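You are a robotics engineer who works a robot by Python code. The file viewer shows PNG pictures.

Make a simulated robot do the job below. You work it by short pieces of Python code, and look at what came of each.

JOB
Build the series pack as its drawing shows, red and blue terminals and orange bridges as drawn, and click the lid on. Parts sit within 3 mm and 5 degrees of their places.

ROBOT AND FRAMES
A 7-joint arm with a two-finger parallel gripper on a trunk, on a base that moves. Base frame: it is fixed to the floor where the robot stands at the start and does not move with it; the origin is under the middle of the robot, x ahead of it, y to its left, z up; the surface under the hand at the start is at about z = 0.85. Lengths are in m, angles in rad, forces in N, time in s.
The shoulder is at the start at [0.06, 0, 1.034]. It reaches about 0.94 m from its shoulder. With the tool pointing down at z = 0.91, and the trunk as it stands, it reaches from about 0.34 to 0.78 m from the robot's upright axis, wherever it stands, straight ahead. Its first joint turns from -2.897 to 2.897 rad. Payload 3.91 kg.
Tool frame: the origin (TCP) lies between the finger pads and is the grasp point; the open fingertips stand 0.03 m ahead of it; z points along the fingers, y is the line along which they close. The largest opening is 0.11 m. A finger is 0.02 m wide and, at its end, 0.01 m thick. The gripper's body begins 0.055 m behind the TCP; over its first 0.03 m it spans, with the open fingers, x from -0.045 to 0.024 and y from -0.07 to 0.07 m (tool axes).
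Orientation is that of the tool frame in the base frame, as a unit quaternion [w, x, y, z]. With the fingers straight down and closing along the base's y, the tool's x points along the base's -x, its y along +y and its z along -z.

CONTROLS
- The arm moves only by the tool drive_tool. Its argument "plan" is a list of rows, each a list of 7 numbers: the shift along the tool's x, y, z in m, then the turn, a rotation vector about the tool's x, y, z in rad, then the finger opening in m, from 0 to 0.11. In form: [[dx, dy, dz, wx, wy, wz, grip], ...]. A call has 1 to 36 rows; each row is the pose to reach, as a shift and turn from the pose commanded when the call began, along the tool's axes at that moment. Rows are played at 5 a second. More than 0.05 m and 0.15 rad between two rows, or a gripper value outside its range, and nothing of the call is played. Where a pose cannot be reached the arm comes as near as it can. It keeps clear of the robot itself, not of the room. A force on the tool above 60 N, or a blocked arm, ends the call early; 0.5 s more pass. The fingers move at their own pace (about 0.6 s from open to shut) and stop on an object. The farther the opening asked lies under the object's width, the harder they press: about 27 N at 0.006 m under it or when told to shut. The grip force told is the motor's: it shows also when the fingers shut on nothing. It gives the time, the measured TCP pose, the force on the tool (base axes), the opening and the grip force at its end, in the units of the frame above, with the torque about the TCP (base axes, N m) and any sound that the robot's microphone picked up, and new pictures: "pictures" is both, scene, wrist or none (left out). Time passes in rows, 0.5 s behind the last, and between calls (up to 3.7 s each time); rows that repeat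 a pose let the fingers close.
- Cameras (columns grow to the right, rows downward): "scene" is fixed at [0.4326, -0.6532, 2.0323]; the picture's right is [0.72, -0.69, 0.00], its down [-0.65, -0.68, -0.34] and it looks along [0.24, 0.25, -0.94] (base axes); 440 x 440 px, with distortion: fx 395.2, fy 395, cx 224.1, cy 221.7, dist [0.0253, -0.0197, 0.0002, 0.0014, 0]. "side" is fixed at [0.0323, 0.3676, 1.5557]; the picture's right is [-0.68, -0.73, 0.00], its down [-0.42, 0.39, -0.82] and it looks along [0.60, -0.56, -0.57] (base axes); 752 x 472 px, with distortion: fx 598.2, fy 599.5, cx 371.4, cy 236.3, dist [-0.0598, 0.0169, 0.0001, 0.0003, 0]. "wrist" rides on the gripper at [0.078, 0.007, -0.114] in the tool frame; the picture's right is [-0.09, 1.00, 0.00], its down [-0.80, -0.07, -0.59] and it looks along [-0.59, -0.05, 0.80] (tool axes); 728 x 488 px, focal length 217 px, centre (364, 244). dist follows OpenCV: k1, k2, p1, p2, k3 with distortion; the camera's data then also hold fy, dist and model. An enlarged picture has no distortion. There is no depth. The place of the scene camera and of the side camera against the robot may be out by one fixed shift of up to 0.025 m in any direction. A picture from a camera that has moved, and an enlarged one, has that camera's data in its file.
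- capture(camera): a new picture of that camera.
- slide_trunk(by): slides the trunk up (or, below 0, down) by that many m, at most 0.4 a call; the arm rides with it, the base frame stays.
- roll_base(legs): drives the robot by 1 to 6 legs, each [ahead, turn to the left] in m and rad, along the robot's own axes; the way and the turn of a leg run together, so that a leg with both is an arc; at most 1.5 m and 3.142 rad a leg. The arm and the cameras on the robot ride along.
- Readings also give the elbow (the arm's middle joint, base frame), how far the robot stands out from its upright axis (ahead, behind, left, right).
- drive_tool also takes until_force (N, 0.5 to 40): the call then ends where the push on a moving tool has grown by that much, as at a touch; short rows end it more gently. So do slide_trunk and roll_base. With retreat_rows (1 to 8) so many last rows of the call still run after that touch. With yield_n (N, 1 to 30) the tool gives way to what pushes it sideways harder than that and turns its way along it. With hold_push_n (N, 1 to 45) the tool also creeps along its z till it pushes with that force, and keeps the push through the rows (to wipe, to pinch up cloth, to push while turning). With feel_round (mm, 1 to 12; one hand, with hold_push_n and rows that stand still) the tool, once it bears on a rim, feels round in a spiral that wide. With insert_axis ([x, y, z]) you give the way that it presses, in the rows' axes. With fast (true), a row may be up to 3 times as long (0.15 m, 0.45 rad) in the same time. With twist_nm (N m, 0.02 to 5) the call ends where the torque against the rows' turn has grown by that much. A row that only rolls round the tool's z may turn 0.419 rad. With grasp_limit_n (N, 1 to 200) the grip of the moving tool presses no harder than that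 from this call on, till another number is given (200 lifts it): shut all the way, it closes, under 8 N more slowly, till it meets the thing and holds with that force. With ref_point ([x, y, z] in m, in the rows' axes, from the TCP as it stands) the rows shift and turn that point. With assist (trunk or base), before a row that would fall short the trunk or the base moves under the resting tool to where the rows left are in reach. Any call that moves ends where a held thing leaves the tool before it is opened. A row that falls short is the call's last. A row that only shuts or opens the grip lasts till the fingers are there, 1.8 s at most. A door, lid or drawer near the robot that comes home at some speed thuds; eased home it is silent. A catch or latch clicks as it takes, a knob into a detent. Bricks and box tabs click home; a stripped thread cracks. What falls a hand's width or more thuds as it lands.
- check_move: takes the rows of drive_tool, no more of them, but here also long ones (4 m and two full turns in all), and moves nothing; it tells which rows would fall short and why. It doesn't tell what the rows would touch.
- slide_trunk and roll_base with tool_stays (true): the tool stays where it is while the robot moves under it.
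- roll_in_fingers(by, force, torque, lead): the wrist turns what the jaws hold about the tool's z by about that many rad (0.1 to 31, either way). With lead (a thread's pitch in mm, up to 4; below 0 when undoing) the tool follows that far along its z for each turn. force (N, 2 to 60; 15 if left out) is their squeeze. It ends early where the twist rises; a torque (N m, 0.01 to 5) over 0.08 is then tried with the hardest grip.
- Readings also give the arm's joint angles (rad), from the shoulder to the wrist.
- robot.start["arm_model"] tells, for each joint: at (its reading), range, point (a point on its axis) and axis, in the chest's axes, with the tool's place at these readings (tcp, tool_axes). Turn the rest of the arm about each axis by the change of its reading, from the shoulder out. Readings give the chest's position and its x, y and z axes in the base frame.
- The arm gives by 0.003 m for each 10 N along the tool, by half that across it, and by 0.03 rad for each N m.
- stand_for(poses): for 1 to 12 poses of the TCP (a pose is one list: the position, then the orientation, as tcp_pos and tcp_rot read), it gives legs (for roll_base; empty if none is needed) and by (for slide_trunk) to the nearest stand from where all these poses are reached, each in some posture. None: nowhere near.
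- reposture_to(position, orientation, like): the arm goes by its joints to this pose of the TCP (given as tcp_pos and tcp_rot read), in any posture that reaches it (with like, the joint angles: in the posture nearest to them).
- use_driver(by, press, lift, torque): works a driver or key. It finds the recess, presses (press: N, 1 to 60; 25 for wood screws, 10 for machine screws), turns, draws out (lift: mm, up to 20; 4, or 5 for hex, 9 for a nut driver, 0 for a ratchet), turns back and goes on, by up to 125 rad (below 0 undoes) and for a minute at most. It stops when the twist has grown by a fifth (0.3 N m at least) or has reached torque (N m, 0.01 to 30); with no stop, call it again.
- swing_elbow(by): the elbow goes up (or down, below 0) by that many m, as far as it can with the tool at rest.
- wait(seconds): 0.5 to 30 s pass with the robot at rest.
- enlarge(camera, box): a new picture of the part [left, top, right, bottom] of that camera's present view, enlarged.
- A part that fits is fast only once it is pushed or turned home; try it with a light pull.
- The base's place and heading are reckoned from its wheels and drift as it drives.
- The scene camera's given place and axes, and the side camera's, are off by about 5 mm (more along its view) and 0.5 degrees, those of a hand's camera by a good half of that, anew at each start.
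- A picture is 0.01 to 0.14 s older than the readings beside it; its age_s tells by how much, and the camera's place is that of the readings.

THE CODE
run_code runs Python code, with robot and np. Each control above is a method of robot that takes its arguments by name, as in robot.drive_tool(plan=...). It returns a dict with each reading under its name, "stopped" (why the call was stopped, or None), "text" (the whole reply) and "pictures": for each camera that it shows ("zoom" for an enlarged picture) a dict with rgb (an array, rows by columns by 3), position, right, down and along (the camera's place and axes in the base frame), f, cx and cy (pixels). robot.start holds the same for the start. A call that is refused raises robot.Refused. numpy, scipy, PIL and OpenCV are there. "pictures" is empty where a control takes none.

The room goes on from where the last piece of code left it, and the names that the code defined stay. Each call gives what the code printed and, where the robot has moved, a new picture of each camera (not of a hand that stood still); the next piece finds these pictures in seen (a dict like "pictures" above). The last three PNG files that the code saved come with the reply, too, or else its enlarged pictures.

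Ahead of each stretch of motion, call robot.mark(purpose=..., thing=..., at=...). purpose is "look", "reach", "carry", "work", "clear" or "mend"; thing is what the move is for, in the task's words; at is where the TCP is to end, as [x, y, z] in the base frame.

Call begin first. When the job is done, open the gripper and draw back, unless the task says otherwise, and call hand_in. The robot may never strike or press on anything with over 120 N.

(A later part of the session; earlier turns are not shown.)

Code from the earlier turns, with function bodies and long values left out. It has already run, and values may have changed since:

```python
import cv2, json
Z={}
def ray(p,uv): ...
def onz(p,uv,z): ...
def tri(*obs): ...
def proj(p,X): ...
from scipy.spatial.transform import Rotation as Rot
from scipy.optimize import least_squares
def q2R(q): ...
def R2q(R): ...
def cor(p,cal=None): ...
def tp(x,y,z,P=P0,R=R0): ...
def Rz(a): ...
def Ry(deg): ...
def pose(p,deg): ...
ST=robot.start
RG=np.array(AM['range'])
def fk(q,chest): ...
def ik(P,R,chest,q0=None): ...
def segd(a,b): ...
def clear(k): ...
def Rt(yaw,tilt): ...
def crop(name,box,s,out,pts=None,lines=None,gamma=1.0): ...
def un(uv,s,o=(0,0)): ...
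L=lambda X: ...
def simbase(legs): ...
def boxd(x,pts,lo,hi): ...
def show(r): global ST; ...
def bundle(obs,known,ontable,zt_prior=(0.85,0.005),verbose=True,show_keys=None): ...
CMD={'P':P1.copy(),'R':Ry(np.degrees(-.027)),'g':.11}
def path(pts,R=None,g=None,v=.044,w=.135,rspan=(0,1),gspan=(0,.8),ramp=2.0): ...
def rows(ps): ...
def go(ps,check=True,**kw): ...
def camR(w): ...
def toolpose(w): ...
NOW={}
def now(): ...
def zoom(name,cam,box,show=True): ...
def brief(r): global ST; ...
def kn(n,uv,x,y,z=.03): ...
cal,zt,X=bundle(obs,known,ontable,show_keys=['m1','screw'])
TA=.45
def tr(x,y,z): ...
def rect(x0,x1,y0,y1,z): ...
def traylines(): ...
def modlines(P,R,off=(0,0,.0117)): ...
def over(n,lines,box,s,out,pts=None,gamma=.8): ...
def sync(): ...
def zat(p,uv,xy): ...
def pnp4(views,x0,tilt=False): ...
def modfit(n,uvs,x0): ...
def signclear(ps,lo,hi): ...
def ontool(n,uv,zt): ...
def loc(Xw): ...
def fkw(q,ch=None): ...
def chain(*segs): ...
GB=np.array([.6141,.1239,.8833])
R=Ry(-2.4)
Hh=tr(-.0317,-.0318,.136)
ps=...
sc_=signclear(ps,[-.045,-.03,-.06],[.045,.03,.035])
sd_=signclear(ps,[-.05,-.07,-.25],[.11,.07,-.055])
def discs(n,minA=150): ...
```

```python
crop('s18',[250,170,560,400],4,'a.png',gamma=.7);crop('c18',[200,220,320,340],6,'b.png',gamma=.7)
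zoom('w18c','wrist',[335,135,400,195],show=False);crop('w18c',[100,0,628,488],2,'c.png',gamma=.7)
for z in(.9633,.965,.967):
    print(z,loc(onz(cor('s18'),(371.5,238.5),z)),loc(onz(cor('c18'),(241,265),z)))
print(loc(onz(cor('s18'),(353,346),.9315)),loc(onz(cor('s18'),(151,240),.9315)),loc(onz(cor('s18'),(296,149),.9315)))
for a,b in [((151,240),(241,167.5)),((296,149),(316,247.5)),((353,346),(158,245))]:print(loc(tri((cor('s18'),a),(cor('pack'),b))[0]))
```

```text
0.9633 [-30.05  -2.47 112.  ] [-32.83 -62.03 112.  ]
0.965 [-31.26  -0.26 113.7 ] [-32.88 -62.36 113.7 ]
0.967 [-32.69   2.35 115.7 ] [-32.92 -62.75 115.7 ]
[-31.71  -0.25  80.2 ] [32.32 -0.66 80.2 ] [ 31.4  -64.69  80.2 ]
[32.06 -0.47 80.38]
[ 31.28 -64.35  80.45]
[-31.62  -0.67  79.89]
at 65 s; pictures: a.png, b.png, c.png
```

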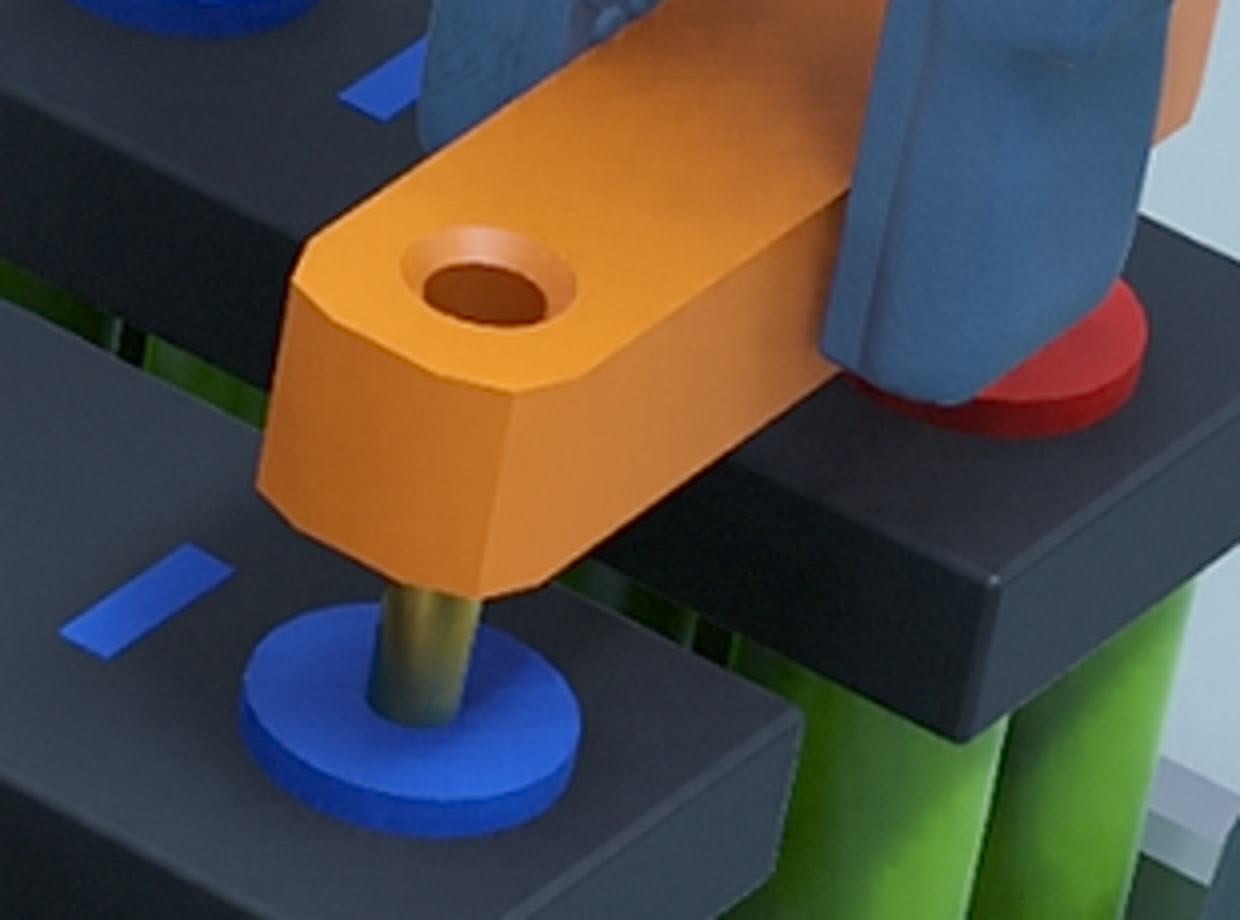

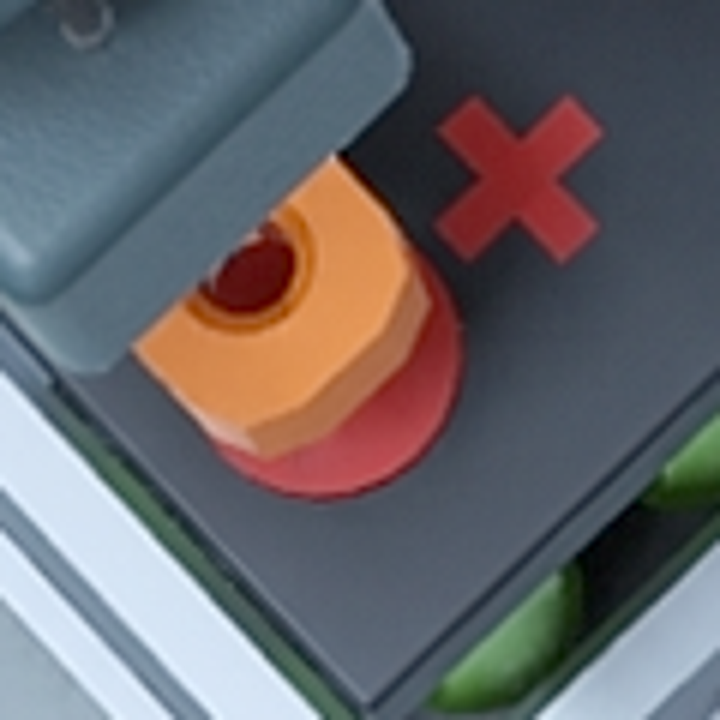

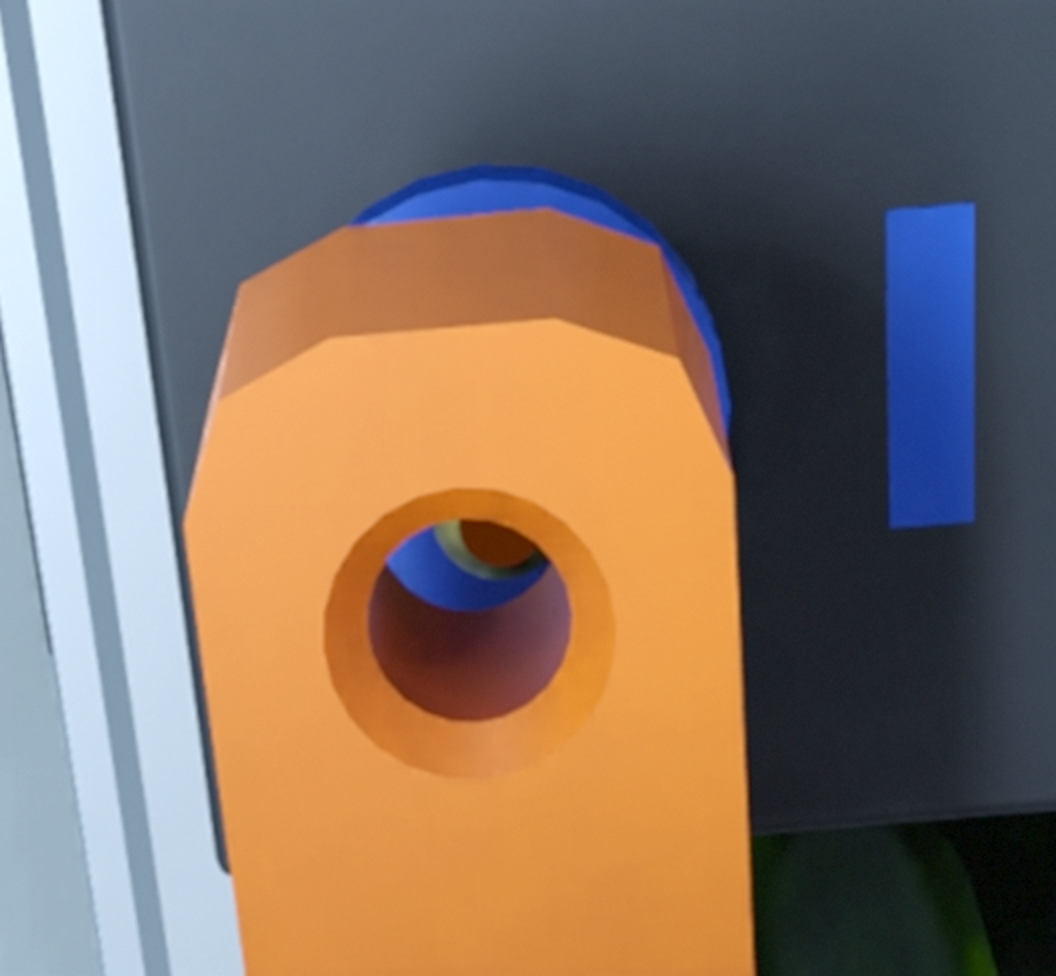

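```python
Pa=CMD['P']+[.0009,-.0014,-.002];Pb=Pa.copy();Pb[2]=.962
ps=[(Pa,CMD['R'],0.)]+[(Pa+(Pb-Pa)*t,CMD['R'],0.) for t in np.linspace(0,1,7)[1:]]
r=go(ps,until_force=15)
zoom('s19','side',[490,205,574,275]);zoom('w19','wrist',[270,120,470,280])
```

```text
t: 66.8 | tcp_pos: [0.4589, -0.4127, 0.9648] | contact_force: [-0.2, -1.2, 8.8] | moment: [-0.05, 0.09, 0.03] | finger_gap: 0.0194 | finger_force: 21.4 | joint angles: [0.353, 0.581, -0.543, 2.222, 0.639, 0.489, 0.134] | elbow: [0.4092, -0.225, 1.467] | chest position: [0.1373, -0.1189, 1.1643]
   P [ 0.4593 -0.4128  0.9654] meas-cmd mm [0.1 2.1 3.4] deg [-0.2   0.02 -0.  ] stopped: None
at 67 s; pictures: scene, wrist, side, s19.png, w19.png
```

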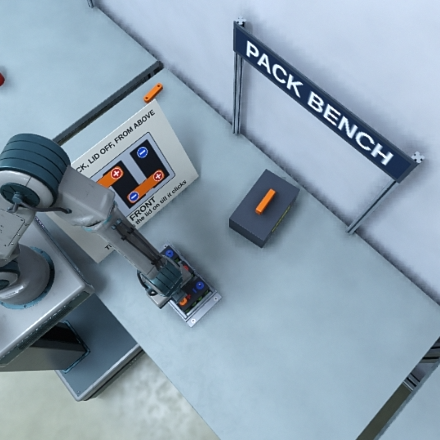

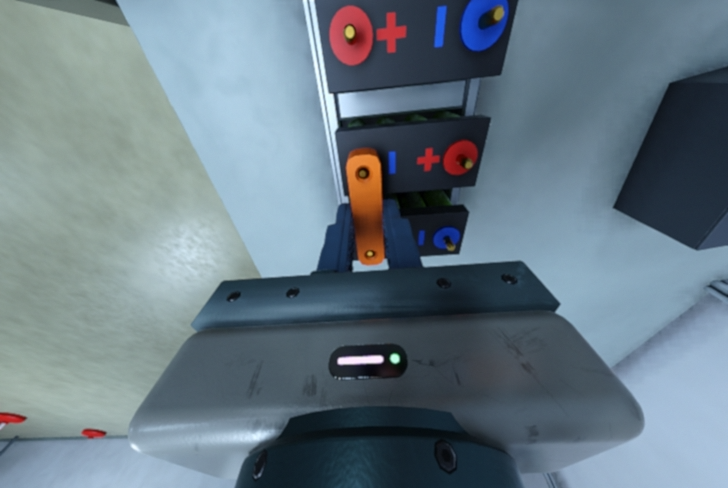

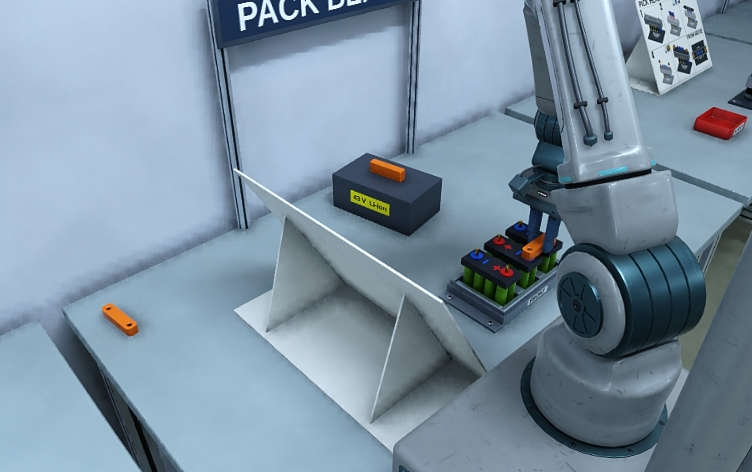

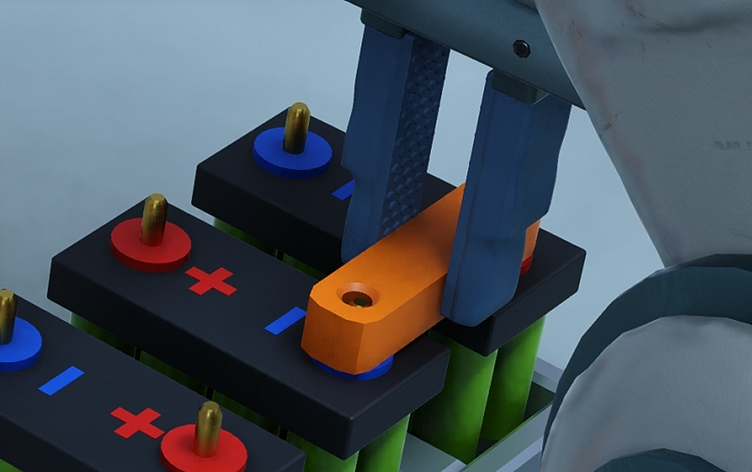

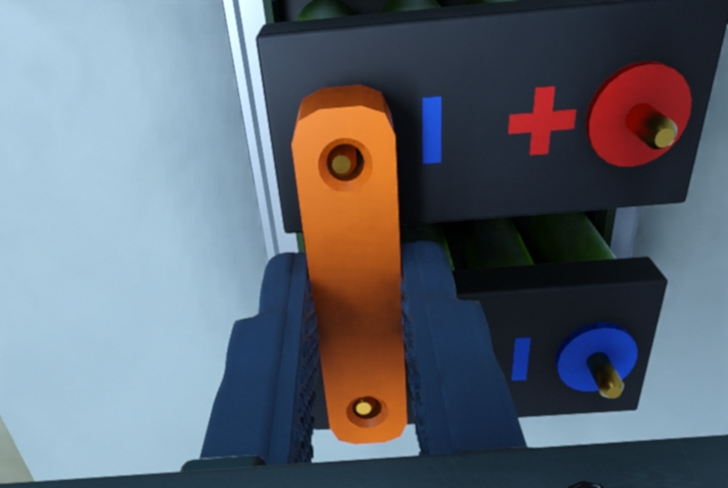

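```python
for n,hs_ in (('w12_b1',[(143,230.5),(586,250)]),('w8_b1',[(183.5,241.5),(516.5,247)])):
    for z in(.862,.864,.866):
        b=[onz(cor(n),u,z) for u in hs_];d=b[1]-b[0];print(n,np.mean(b,0),np.linalg.norm(d).round(5),np.degrees(np.arctan2(d[1],d[0])).round(2))
def ikw(P,R,q0,j3):
    def r_(q):
        k=fkw(q);return np.r_[k['P']-P,.3*Rot.from_matrix(k['R']@R.T).as_rotvec(),.01*(q[2]-j3)]
    s=least_squares(r_,q0,bounds=(RG[:,0],RG[:,1]));return s.x,np.linalg.norm(s.fun[:6])
for j3 in(-.5,-.2,0,.2):
    R=Rt(8.2,20);q,e=ikw(np.array([.874,.187,.855])-.03*R[:,2],R,[-.45,1.15,0,1.1,-.2,.5,.5],j3);print('pick',q.round(2),round(e,4),clear(fkw(q)))
    for yw,q0 in((-90,[.4,.5,0,2.3,-1.2,.4,2.3]),(90,[.7,.5,0,2.1,-.3,.7,-2.])):
        R=Rt(yw,20);q,e=ikw(tr(.032,.032,.086)-.03*R[:,2],R,q0,j3);print('  place',yw,q.round(2),round(e,4))
```

```text
w12_b1 [0.8739 0.1864 0.862 ] 0.06405 8.25
w12_b1 [0.8738 0.1861 0.864 ] 0.06354 8.25
w12_b1 [0.8736 0.1859 0.866 ] 0.06303 8.25
w8_b1 [0.8741 0.1868 0.862 ] 0.06394 8.23
w8_b1 [0.8729 0.1873 0.864 ] 0.06342 8.23
w8_b1 [0.8717 0.1877 0.866 ] 0.0629 8.23
pick [-0.72  1.27 -0.5   1.03  0.57  0.62  0.04] 0.0 [0.105 0.09  0.175 0.161 0.194]
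  place -90 [-0.04  0.55 -0.5   2.34 -0.38  0.18  1.53] 0.0
  place 90 [ 0.33  0.68 -0.5   2.04  0.73  0.9  -2.95] 0.0
pick [-0.58  1.22 -0.2   1.03  0.11  0.57  0.29] 0.0 [0.112 0.097 0.16  0.146 0.194]
  place -90 [ 0.22  0.5  -0.2   2.34 -0.95  0.27  2.07] 0.0
  place 90 [ 0.57  0.63 -0.2   2.04  0.52  0.8  -2.77] 0.0
pick [-0.49  1.21  0.    1.03 -0.2   0.58  0.47] 0.0 [0.115 0.1   0.147 0.134 0.194]
  place -90 [ 0.4   0.5   0.    2.34 -1.12  0.35  2.22] 0.0
  place 90 [ 0.73  0.62  0.    2.04  0.37  0.76 -2.63] 0.0
pick [-0.39  1.22  0.2   1.03 -0.49  0.61  0.63] 0.0 [0.118 0.102 0.133 0.121 0.194]
  place -90 [ 0.58  0.5   0.2   2.34 -1.24  0.44  2.31] 0.0
  place 90 [ 0.9   0.63  0.2   2.04  0.2   0.73 -2.49] 0.0
at 67 s; pictures: none, as the robot has not moved
```

```python
Pa=CMD['P'].copy();Pa[2]=.965
RB=Rt(8.25,20);TIP=np.array([.874,.1863,.853])
Hh=TIP+[0,0,.045]-.03*RB[:,2]
ps=chain([(Pa,CMD['R'],.034)],lambda:path([Pa+[0,0,.14],[.52,-.17,1.21],[.70,.10,1.21],Hh+[-.02,-.003,.14],Hh],RB,.045,v=.046,rspan=(.08,.85),gspan=(.1,.6)))
sc_=signclear(ps,[-.012,-.045,-.06],[.012,.045,.03]);sd_=signclear(ps,[-.05,-.07,-.25],[.11,.07,-.055]);print(len(ps),sc_,sd_)
assert min(sc_,sd_)>.035
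robot.mark(purpose='clear',thing='orange bridge',at=list(map(float,Pa)))
r=go(ps[:1])
assert r['finger_gap']>.03
robot.mark(purpose='reach',thing='orange bridge',at=list(map(float,TIP-.03*RB[:,2])))
r=go(ps[1:])
print(clear(fkw(ST['joint angles'],np.array(ST['chest position']))))
zoom('w20','wrist',[290,110,450,240])
zoom('s20','side',[60,265,185,350])
zoom('pack2','scene',[135,235,225,325])
```

```text
26 0.058 0.093
t: 67.7 | tcp_pos: [0.4595, -0.4144, 0.9631] | contact_force: [-0.1, 0.0, -0.3] | moment: [-0.02, 0.0, 0.01] | finger_gap: 0.0337 | finger_force: 0.1 | joint angles: [0.354, 0.585, -0.541, 2.22, 0.642, 0.492, 0.136] | elbow: [0.4076, -0.228, 1.4613] | chest position: [0.1379, -0.1194, 1.164]
   P [ 0.4601 -0.413   0.9637] meas-cmd mm [ 1.   1.8 -1.3] deg [-0.04  0.03 -0.02] stopped: None
t: 73.2 | tcp_pos: [0.8649, 0.1863, 0.9274] | contact_force: [0.1, -0.4, 0.3] | moment: [-0.01, 0.0, -0.01] | finger_gap: 0.0457 | finger_force: 0.0 | joint angles: [-0.525, 1.133, -0.079, 1.058, -0.063, 0.623, 0.38] | elbow: [0.5164, 0.0454, 1.2919] | chest position: [0.1377, -0.1191, 1.1643]
   P [0.865  0.1859 0.9263] meas-cmd mm [1.2 1.1 0.1] deg [ 0.25  0.14 -0.14] stopped: None
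[0.125 0.111 0.168 0.157 0.19 ]
at 73 s; pictures: scene, wrist, side, w20.png, s20.png, pack2.png
```

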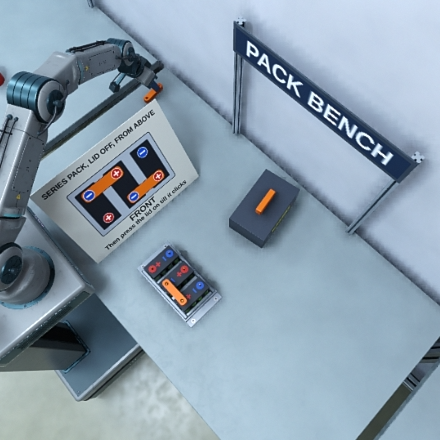

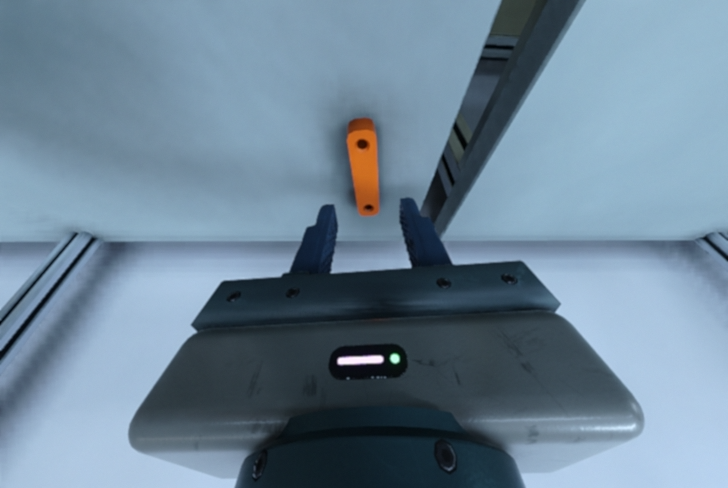

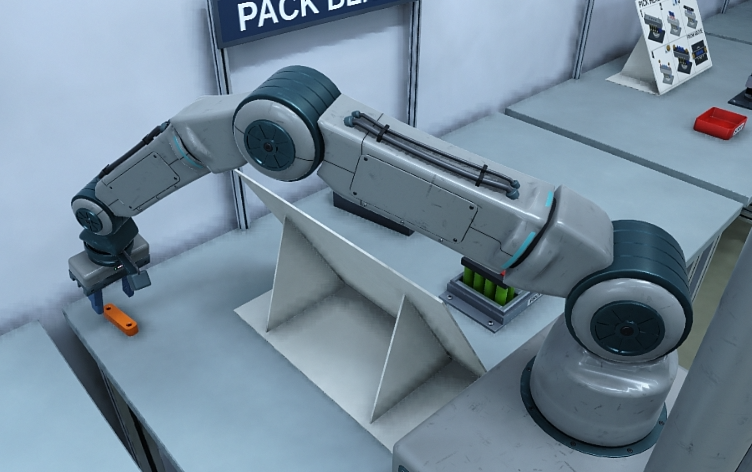

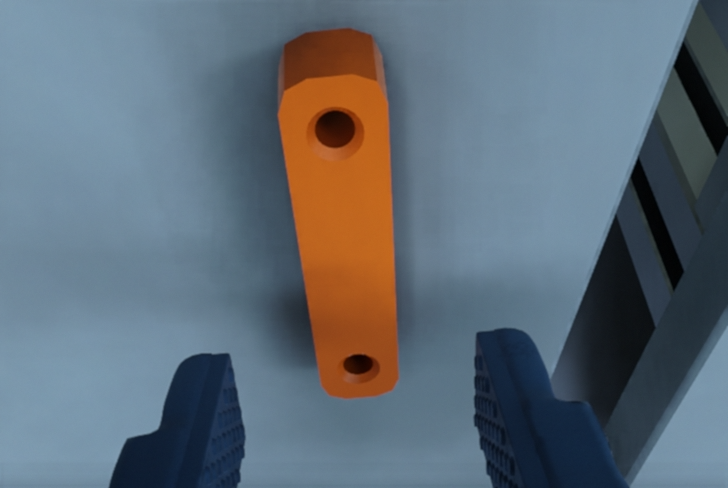

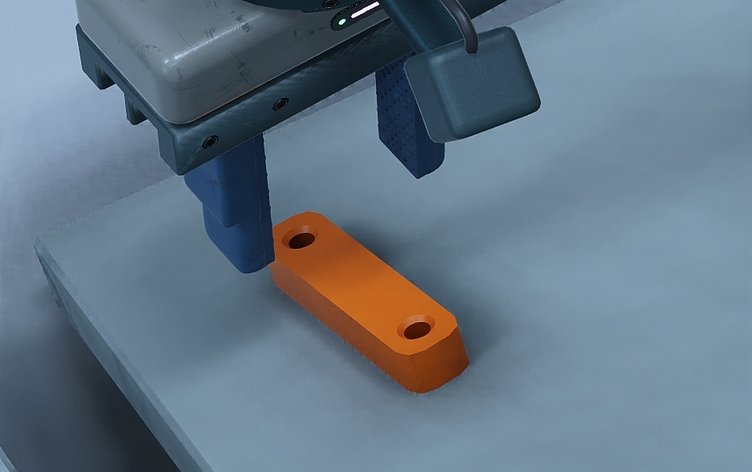

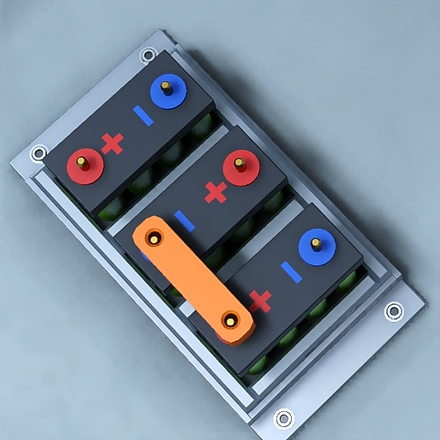

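```python
def twoholes(n,hs_):
    p=cor(n);b=[onz(p,u,.863) for u in hs_];k=.064/np.linalg.norm(b[1]-b[0]);b=[p['position']+(x-p['position'])*k for x in b];d=b[1]-b[0]
    return np.mean(b,0),np.degrees(np.arctan2(d[1],d[0]))
c,yw=twoholes('w20',[(335,134.5),(358.5,369)]);print(c,yw)
assert np.linalg.norm(c-[.874,.1863,.8625])<.004
TIP=c+[-.0008,-.0007,-.009];GB1=TIP-.03*RB[:,2]
r=go(path([GB1],RB,.036,v=.02)+[(GB1,RB,0.)])
zoom('w21','wrist',[290,140,450,280]);zoom('s21','side',[60,265,185,350])
```

```text
[0.8756 0.1876 0.8637] 8.315727463293605
t: 75.1 | tcp_pos: [0.8653, 0.1853, 0.8824] | contact_force: [-0.2, -0.4, 1.2] | moment: [-0.05, 0.02, -0.02] | finger_gap: 0.0194 | finger_force: 26.8 | joint angles: [-0.525, 1.213, -0.082, 1.026, -0.063, 0.576, 0.389] | elbow: [0.5217, 0.0541, 1.2625] | chest position: [0.1379, -0.1191, 1.1643]
   P [0.8641 0.1863 0.8815] meas-cmd mm [-0.5  0.9 -1.3] deg [ 0.19  0.24 -0.2 ] stopped: None
at 75 s; pictures: scene, wrist, side, w21.png, s21.png
```

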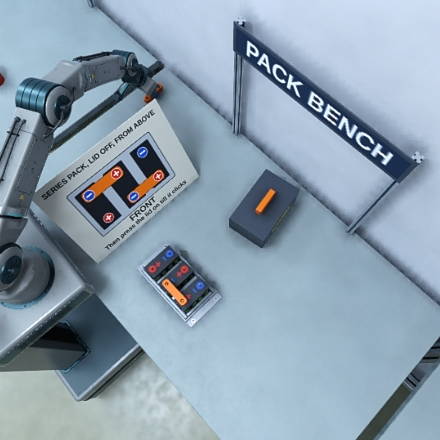

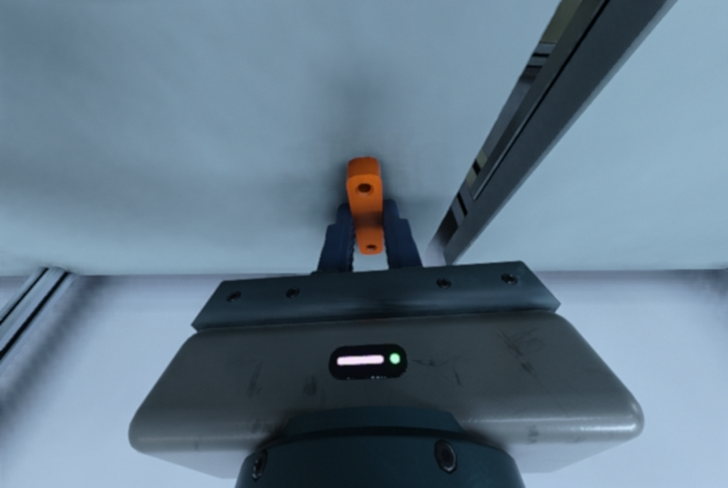

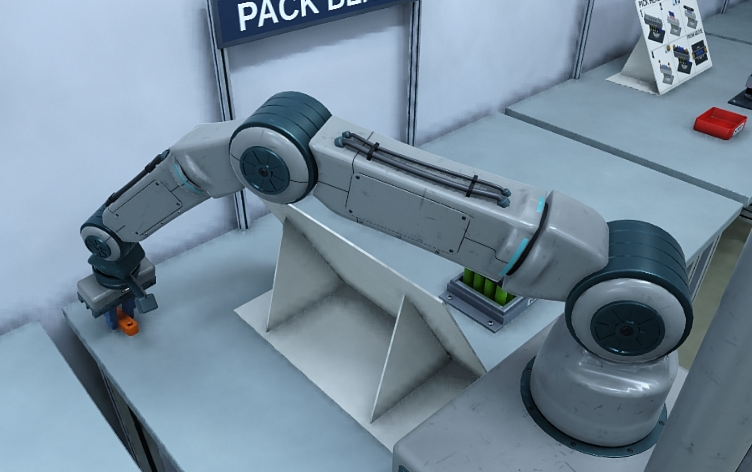

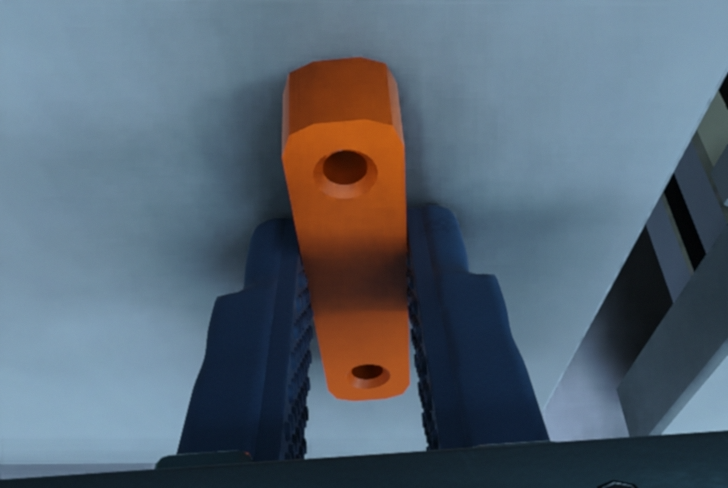

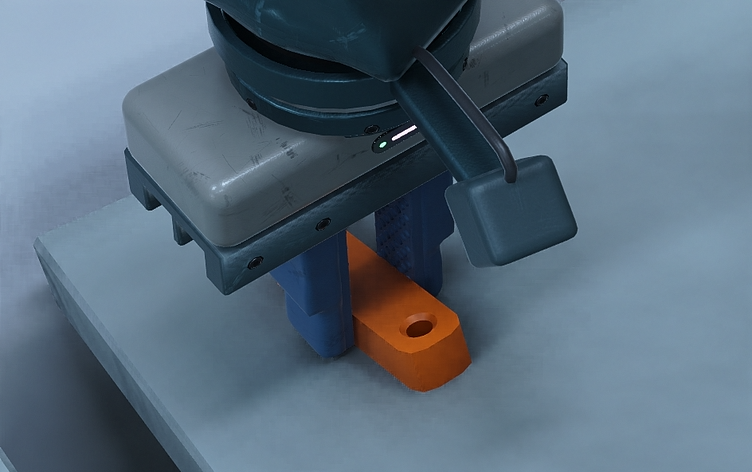

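```python
c,yw=twoholes('w21',[(345.5,175),(369,377)]);BIN=NOW['R'].T@(c-NOW['P']);print(c,yw,BIN)
RP=Rt(TA-90,19.8)
Hh=tr(.0325,.0308,.121)-RP@BIN
ps=path([GB1+[-.005,0,.14],[.72,.11,1.215],[.56,-.13,1.215],np.r_[Hh[:2],1.13],Hh],RP,0.,v=.044,w=.12,rspan=(.2,.85),ramp=2.5)
sc_=signclear(ps,[-.045,-.03,-.06],[.045,.03,.05]);sd_=signclear(ps,[-.05,-.07,-.25],[.11,.07,-.055]);print(len(ps),sc_,sd_)
assert min(sc_,sd_)>.03
robot.mark(purpose='carry',thing='orange bridge',at=list(map(float,tr(.032,.0315,.096)-RP@BIN)))
r=go(ps)
zoom('w22','wrist',[240,100,460,280])
zoom('s22','side',[455,205,555,290])
zoom('c22','scene',[135,235,225,325])
```

```text
[0.8746 0.1881 0.8635] 8.507711245620678 [-0.0039  0.0002  0.0206]
25 0.038 0.091
t: 80.6 | tcp_pos: [0.5226, -0.3393, 0.9883] | contact_force: [0.6, 0.0, 0.5] | moment: [-0.02, -0.02, 0.02] | finger_gap: 0.0194 | finger_force: 26.9 | joint angles: [-0.131, 0.515, -0.616, 2.332, -0.099, 0.23, 1.229] | elbow: [0.4146, -0.1189, 1.4805] | chest position: [0.1377, -0.1193, 1.1641]
   P [ 0.5227 -0.3398  0.987 ] meas-cmd mm [ 1.  -0.1 -3.3] deg [0.07 0.03 0.09] stopped: None
at 81 s; pictures: scene, wrist, side, w22.png, s22.png, c22.png
```

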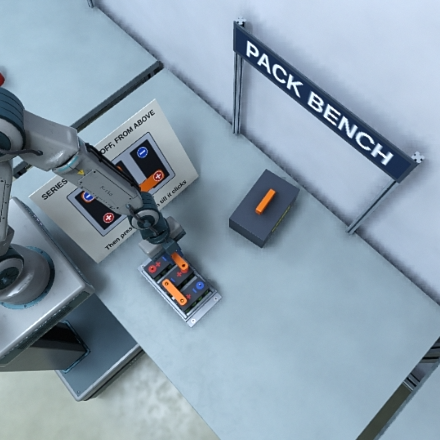

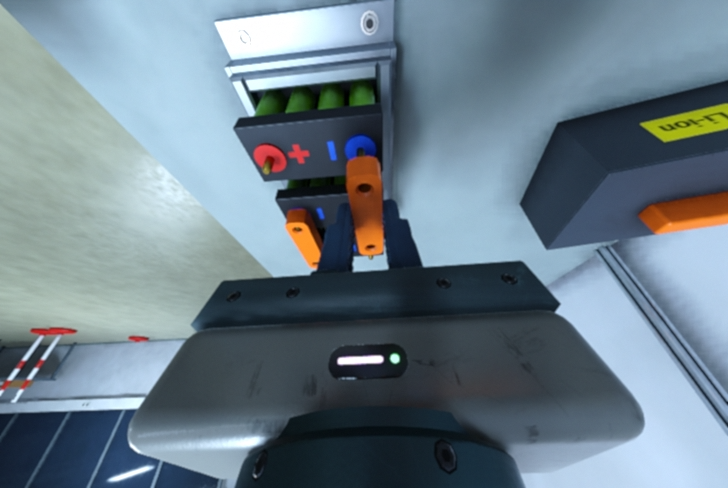

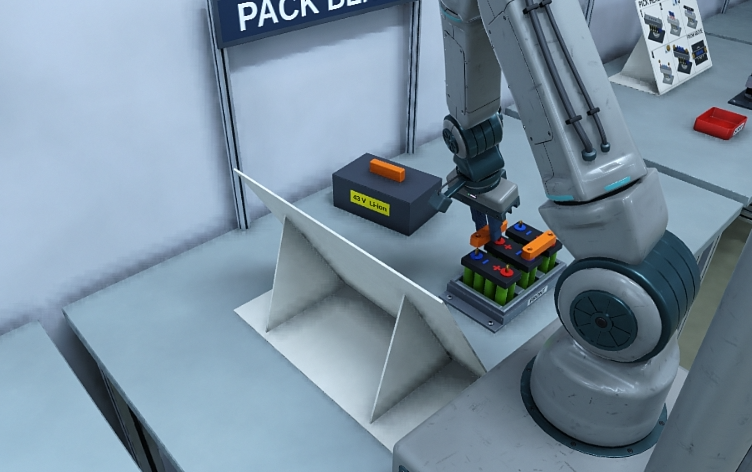

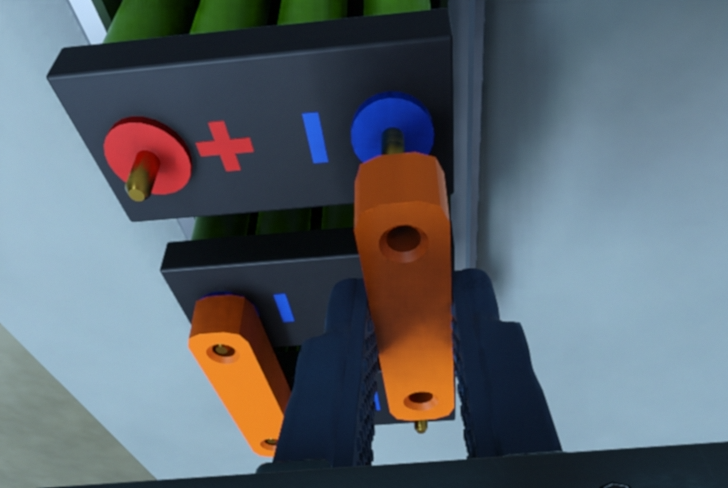

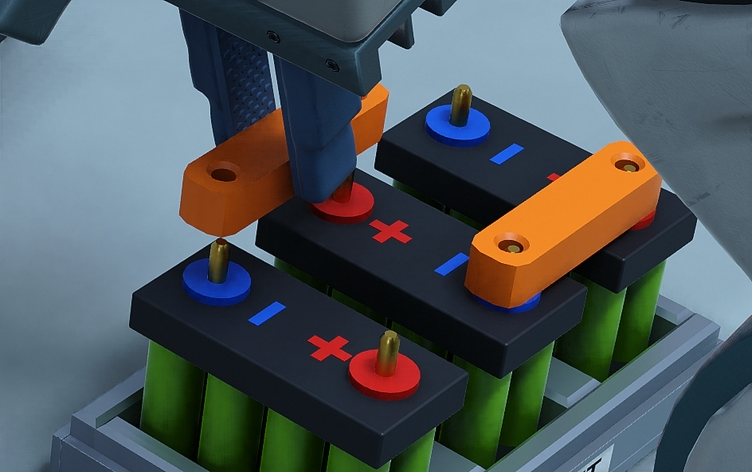

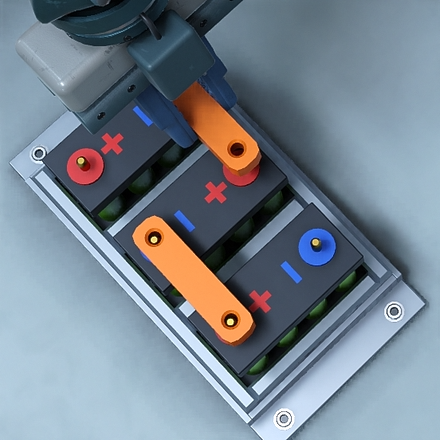

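```python
for z in(.969,.971,.973):
    print(z,loc(onz(cor('s22'),(224,171),z)),loc(onz(cor('c22'),(236,149),z)))
print('posts',loc(onz(cor('s22'),(217,279),.9315)),loc(onz(cor('pack2'),(168.5,91.5),.9315)),loc(onz(cor('pack2'),(241,167.5),.9315)))
p=cor('w22')
b=[onz(p,u,.9315) for u in [(146,159),(392,133)]];k=.064/np.linalg.norm(b[0]-b[1]);print(k,[loc(x) for x in b],[loc(p['position']+(x-p['position'])*k) for x in b])
c,yw=twoholes('w22',[(403,244),(421,401)]);print(loc(c),yw)
```

```text
0.969 [ 36.32  60.13 117.7 ] [ 33.93   0.06 117.7 ]
0.971 [ 34.65  62.55 119.7 ] [ 33.75  -0.45 119.7 ]
0.973 [ 32.98  64.96 121.7 ] [ 33.58  -0.95 121.7 ]
posts [32.05 62.95 80.2 ] [32.05 62.41 80.2 ] [31.98 -0.47 80.2 ]
1.0144475928710923 [array([-31.35,  64.2 ,  80.2 ]), array([31.73, 65.05, 80.2 ])] [array([-32.34,  62.95,  78.26]), array([31.65, 63.81, 78.26])]
[ 33.28  30.43 117.14] -89.12933222918942
at 81 s; pictures: none, as the robot has not moved
```

```python
Pa=CMD['P']+[-.0016,.0005,-.004];Pb=Pa.copy();Pb[2]=.9632
ps=[(Pa,CMD['R'],0.)]+[(Pa+(Pb-Pa)*t,CMD['R'],0.) for t in np.linspace(0,1,7)[1:]]
r=go(ps,until_force=15)
zoom('w23','wrist',[240,100,460,280]);zoom('s23','side',[455,205,555,290]);zoom('c23','scene',[135,235,225,325])
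```

```text
t: 82.3 | tcp_pos: [0.5209, -0.3393, 0.9647] | contact_force: [0.5, -1.2, 6.5] | moment: [0.08, -0.01, 0.04] | finger_gap: 0.0194 | finger_force: 27.7 | joint angles: [-0.098, 0.576, -0.578, 2.342, -0.077, 0.155, 1.229] | elbow: [0.43, -0.1236, 1.4658] | chest position: [0.1376, -0.1192, 1.1643]
   P [ 0.5202 -0.3396  0.9643] meas-cmd mm [ 0.2 -0.4  1.1] deg [-0.01 -0.09  0.02] stopped: None
at 82 s; pictures: scene, wrist, side, w23.png, s23.png, c23.png
```

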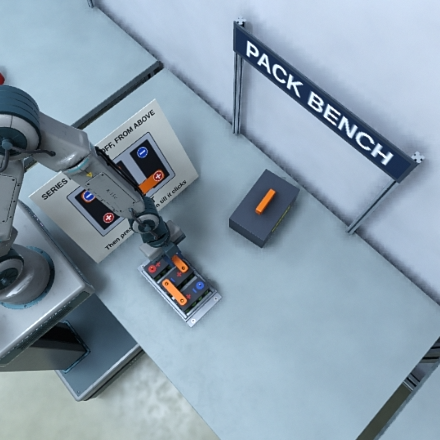

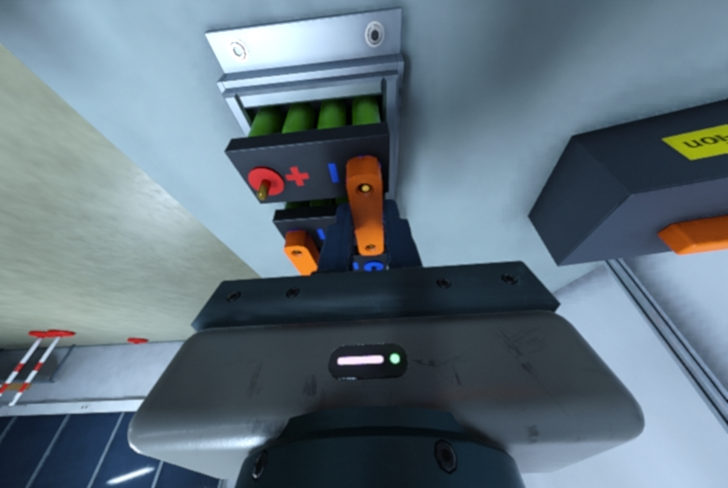

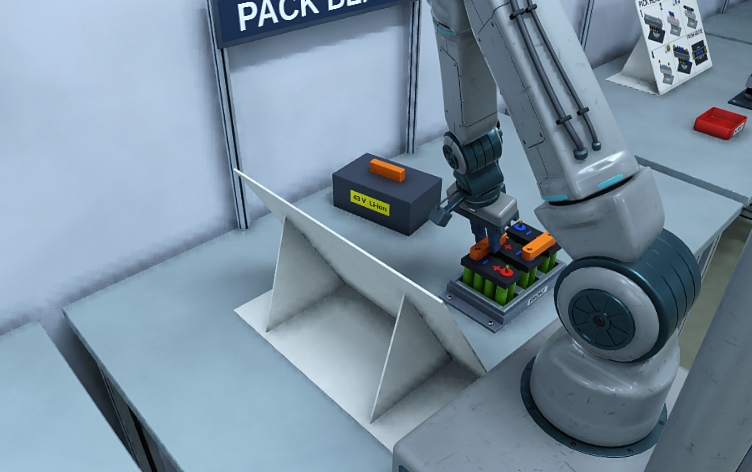

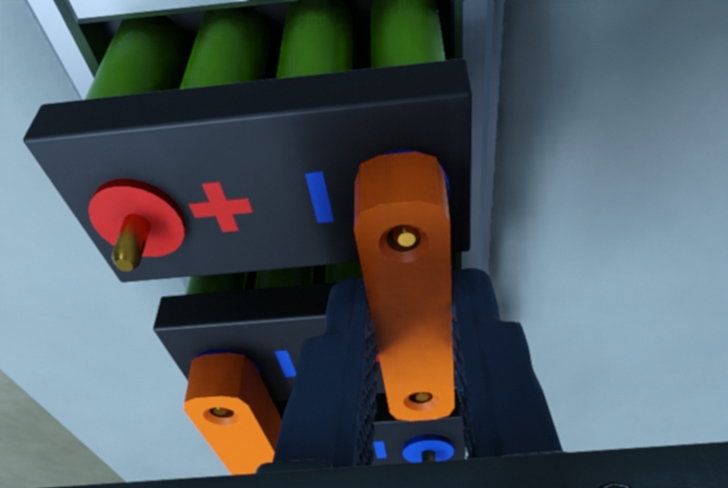

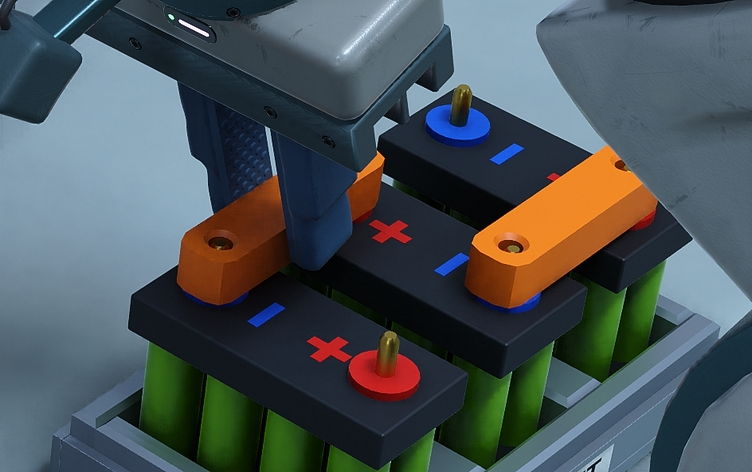

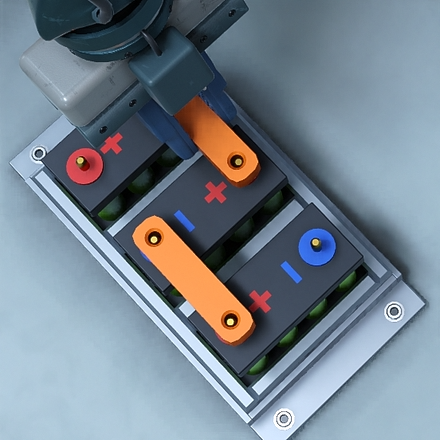

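```python
Lc=np.array([X['lid '+k] for k in 'abcd']);print(Lc,Lc.mean(0),[np.linalg.norm(Lc[i]-Lc[i-1]).round(4) for i in range(4)]);d=Lc[0]+Lc[1]-Lc[2]-Lc[3];yl=np.degrees(np.arctan2(d[1],d[0]));print(yl,X['lid c bot'],X['lid d bot'])
Hc=np.array([tri((cor('s_lid'),a),(cor('lid'),b))[0] for a,b in zip([(285,97),(305,85),(442,131),(424,143)],[(253,127),(276,140),(205,238),(181,225)])]);print(Hc,Hc.mean(0),[np.linalg.norm(Hc[i]-Hc[i-1]).round(4) for i in range(4)])
```

```text
[[ 0.9138 -0.321   0.9301]
 [ 0.9356 -0.4393  0.9314]
 [ 0.7424 -0.4769  0.931 ]
 [ 0.7197 -0.3582  0.93  ]] [ 0.8279 -0.3988  0.9306] [np.float64(0.1977), np.float64(0.1204), np.float64(0.1969), np.float64(0.1209)]
10.916239322423804 [ 0.7424 -0.4774  0.8511] [ 0.7189 -0.3577  0.8513]
[[ 0.8641 -0.3838  0.9563]
 [ 0.8676 -0.3994  0.9558]
 [ 0.7916 -0.4143  0.9561]
 [ 0.7872 -0.3987  0.9573]] [ 0.8276 -0.3991  0.9564] [np.float64(0.0783), np.float64(0.0161), np.float64(0.0775), np.float64(0.0162)]
at 82 s; pictures: none, as the robot has not moved
```

```python
Pa=CMD['P'].copy();Pa[2]=.9655
LC=np.array([.8278,-.399,.9306])
Hh=np.r_[LC[:2],1.02]
ps=chain([(Pa,CMD['R'],.034)],lambda:path([Pa+[0,0,.10],np.r_[LC[:2]+[-.03,0],1.085],Hh],Ry(10.9),.045,v=.04,rspan=(.1,.85),gspan=(.1,.6)))
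print(len(ps))
robot.mark(purpose='clear',thing='orange bridge',at=list(map(float,Pa)))
r=go(ps[:1])
assert r['finger_gap']>.03
robot.mark(purpose='reach',thing='lid',at=[.8278,-.399,.965])
r=go(ps[1:])
zoom('w24','wrist',[180,15,560,275])
zoom('s24','side',[320,100,460,245])
zoom('c24','scene',[135,235,225,325]);zoom('s24p','side',[445,215,574,305],show=False)
```

```text
19
t: 83.1 | tcp_pos: [0.5209, -0.339, 0.9652] | contact_force: [-1.1, -0.3, -0.1] | moment: [-0.01, -0.01, 0.0] | finger_gap: 0.0339 | finger_force: 0.1 | joint angles: [-0.101, 0.574, -0.579, 2.344, -0.077, 0.157, 1.23] | elbow: [0.4298, -0.1198, 1.4691] | chest position: [0.1378, -0.1193, 1.1641]
   P [ 0.5203 -0.3393  0.9648] meas-cmd mm [ 0.2 -0.1 -0.7] deg [-0.01 -0.07  0.02] stopped: None
t: 87.2 | tcp_pos: [0.8301, -0.4001, 1.0193] | contact_force: [-0.2, -0.3, -0.5] | moment: [-0.01, -0.04, -0.01] | finger_gap: 0.0445 | finger_force: 0.0 | joint angles: [0.431, 1.068, 0.103, 0.871, -0.096, 1.211, -0.565] | elbow: [0.5156, -0.2712, 1.3166] | chest position: [0.1378, -0.1194, 1.1641]
   P [ 0.8302 -0.3996  1.0197] meas-cmd mm [ 2.4 -0.6 -0.3] deg [0.05 0.15 0.14] stopped: None
at 87 s; pictures: scene, wrist, side, w24.png, s24.png, c24.png
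```

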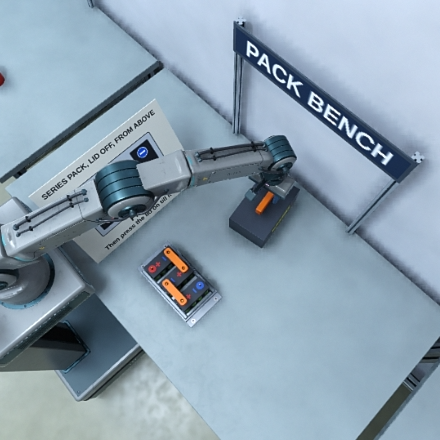

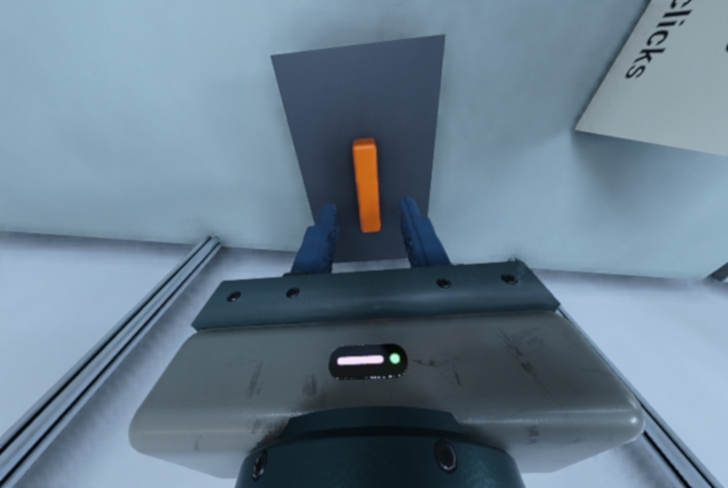

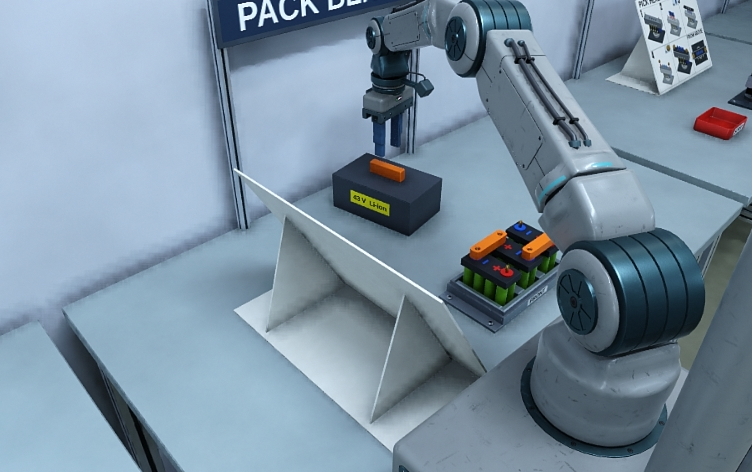

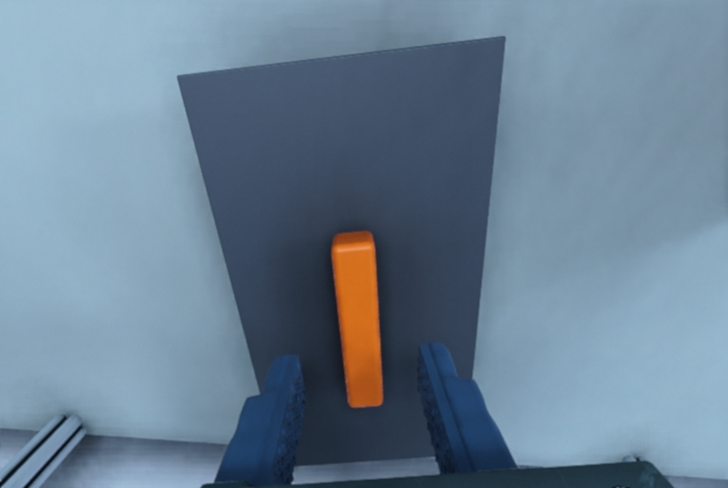

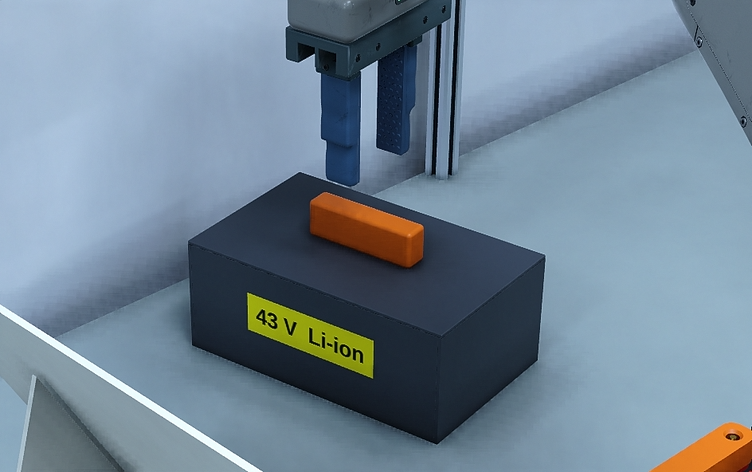

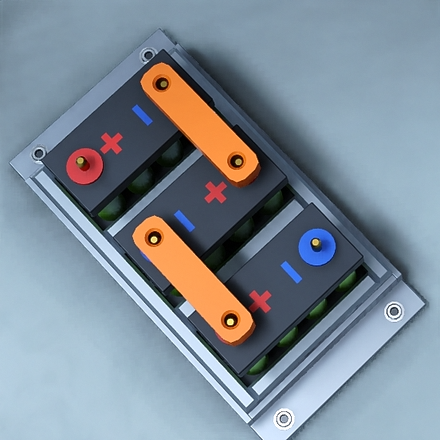

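```python
p=cor('w24')
for z in(.9285,.9306):
    print([(Rz(np.radians(-10.9))@(onz(p,u,z)-LC)*1000).round(1) for u in [(177,75.5),(505.5,36),(298,465),(434,456.5),(258,390),(472.5,375)]])
GL=np.r_[LC[:2]+[-.0005,0],.9648]
r=go(path([GL],CMD['R'],.034,v=.022)+[(GL,CMD['R'],0.)])
zoom('w25','wrist',[170,0,570,275]);zoom('s25','side',[320,120,460,245])
```

```text
[array([-95.6, -61.3,  -2.1]), array([-95.9,  60.3,  -2.1]), array([101.3, -48.4,  -2.1]), array([101.9,  41.1,  -2.1]), array([ 42.2, -61.8,  -2.1]), array([43.2, 60.8, -2.1])]
[array([-95.4, -60.7,   0. ]), array([-95.7,  59.7,   0. ]), array([ 99.5, -47.9,   0. ]), array([100. ,  40.7,   0. ]), array([ 41. , -61.2,   0. ]), array([41.9, 60.2,  0. ])]
t: 89.0 | tcp_pos: [0.8283, -0.3998, 0.9638] | contact_force: [-0.5, 0.4, 0.1] | moment: [-0.09, -0.07, 0.02] | finger_gap: 0.0174 | finger_force: 27.1 | joint angles: [0.431, 1.131, 0.098, 0.908, -0.098, 1.108, -0.562] | elbow: [0.523, -0.2728, 1.294] | chest position: [0.1378, -0.1195, 1.1641]
   P [ 0.8288 -0.3992  0.963 ] meas-cmd mm [ 1.5 -0.2 -1.8] deg [ 0.04  0.04 -0.02] stopped: None
at 89 s; pictures: scene, wrist, side, w25.png, s25.png
```

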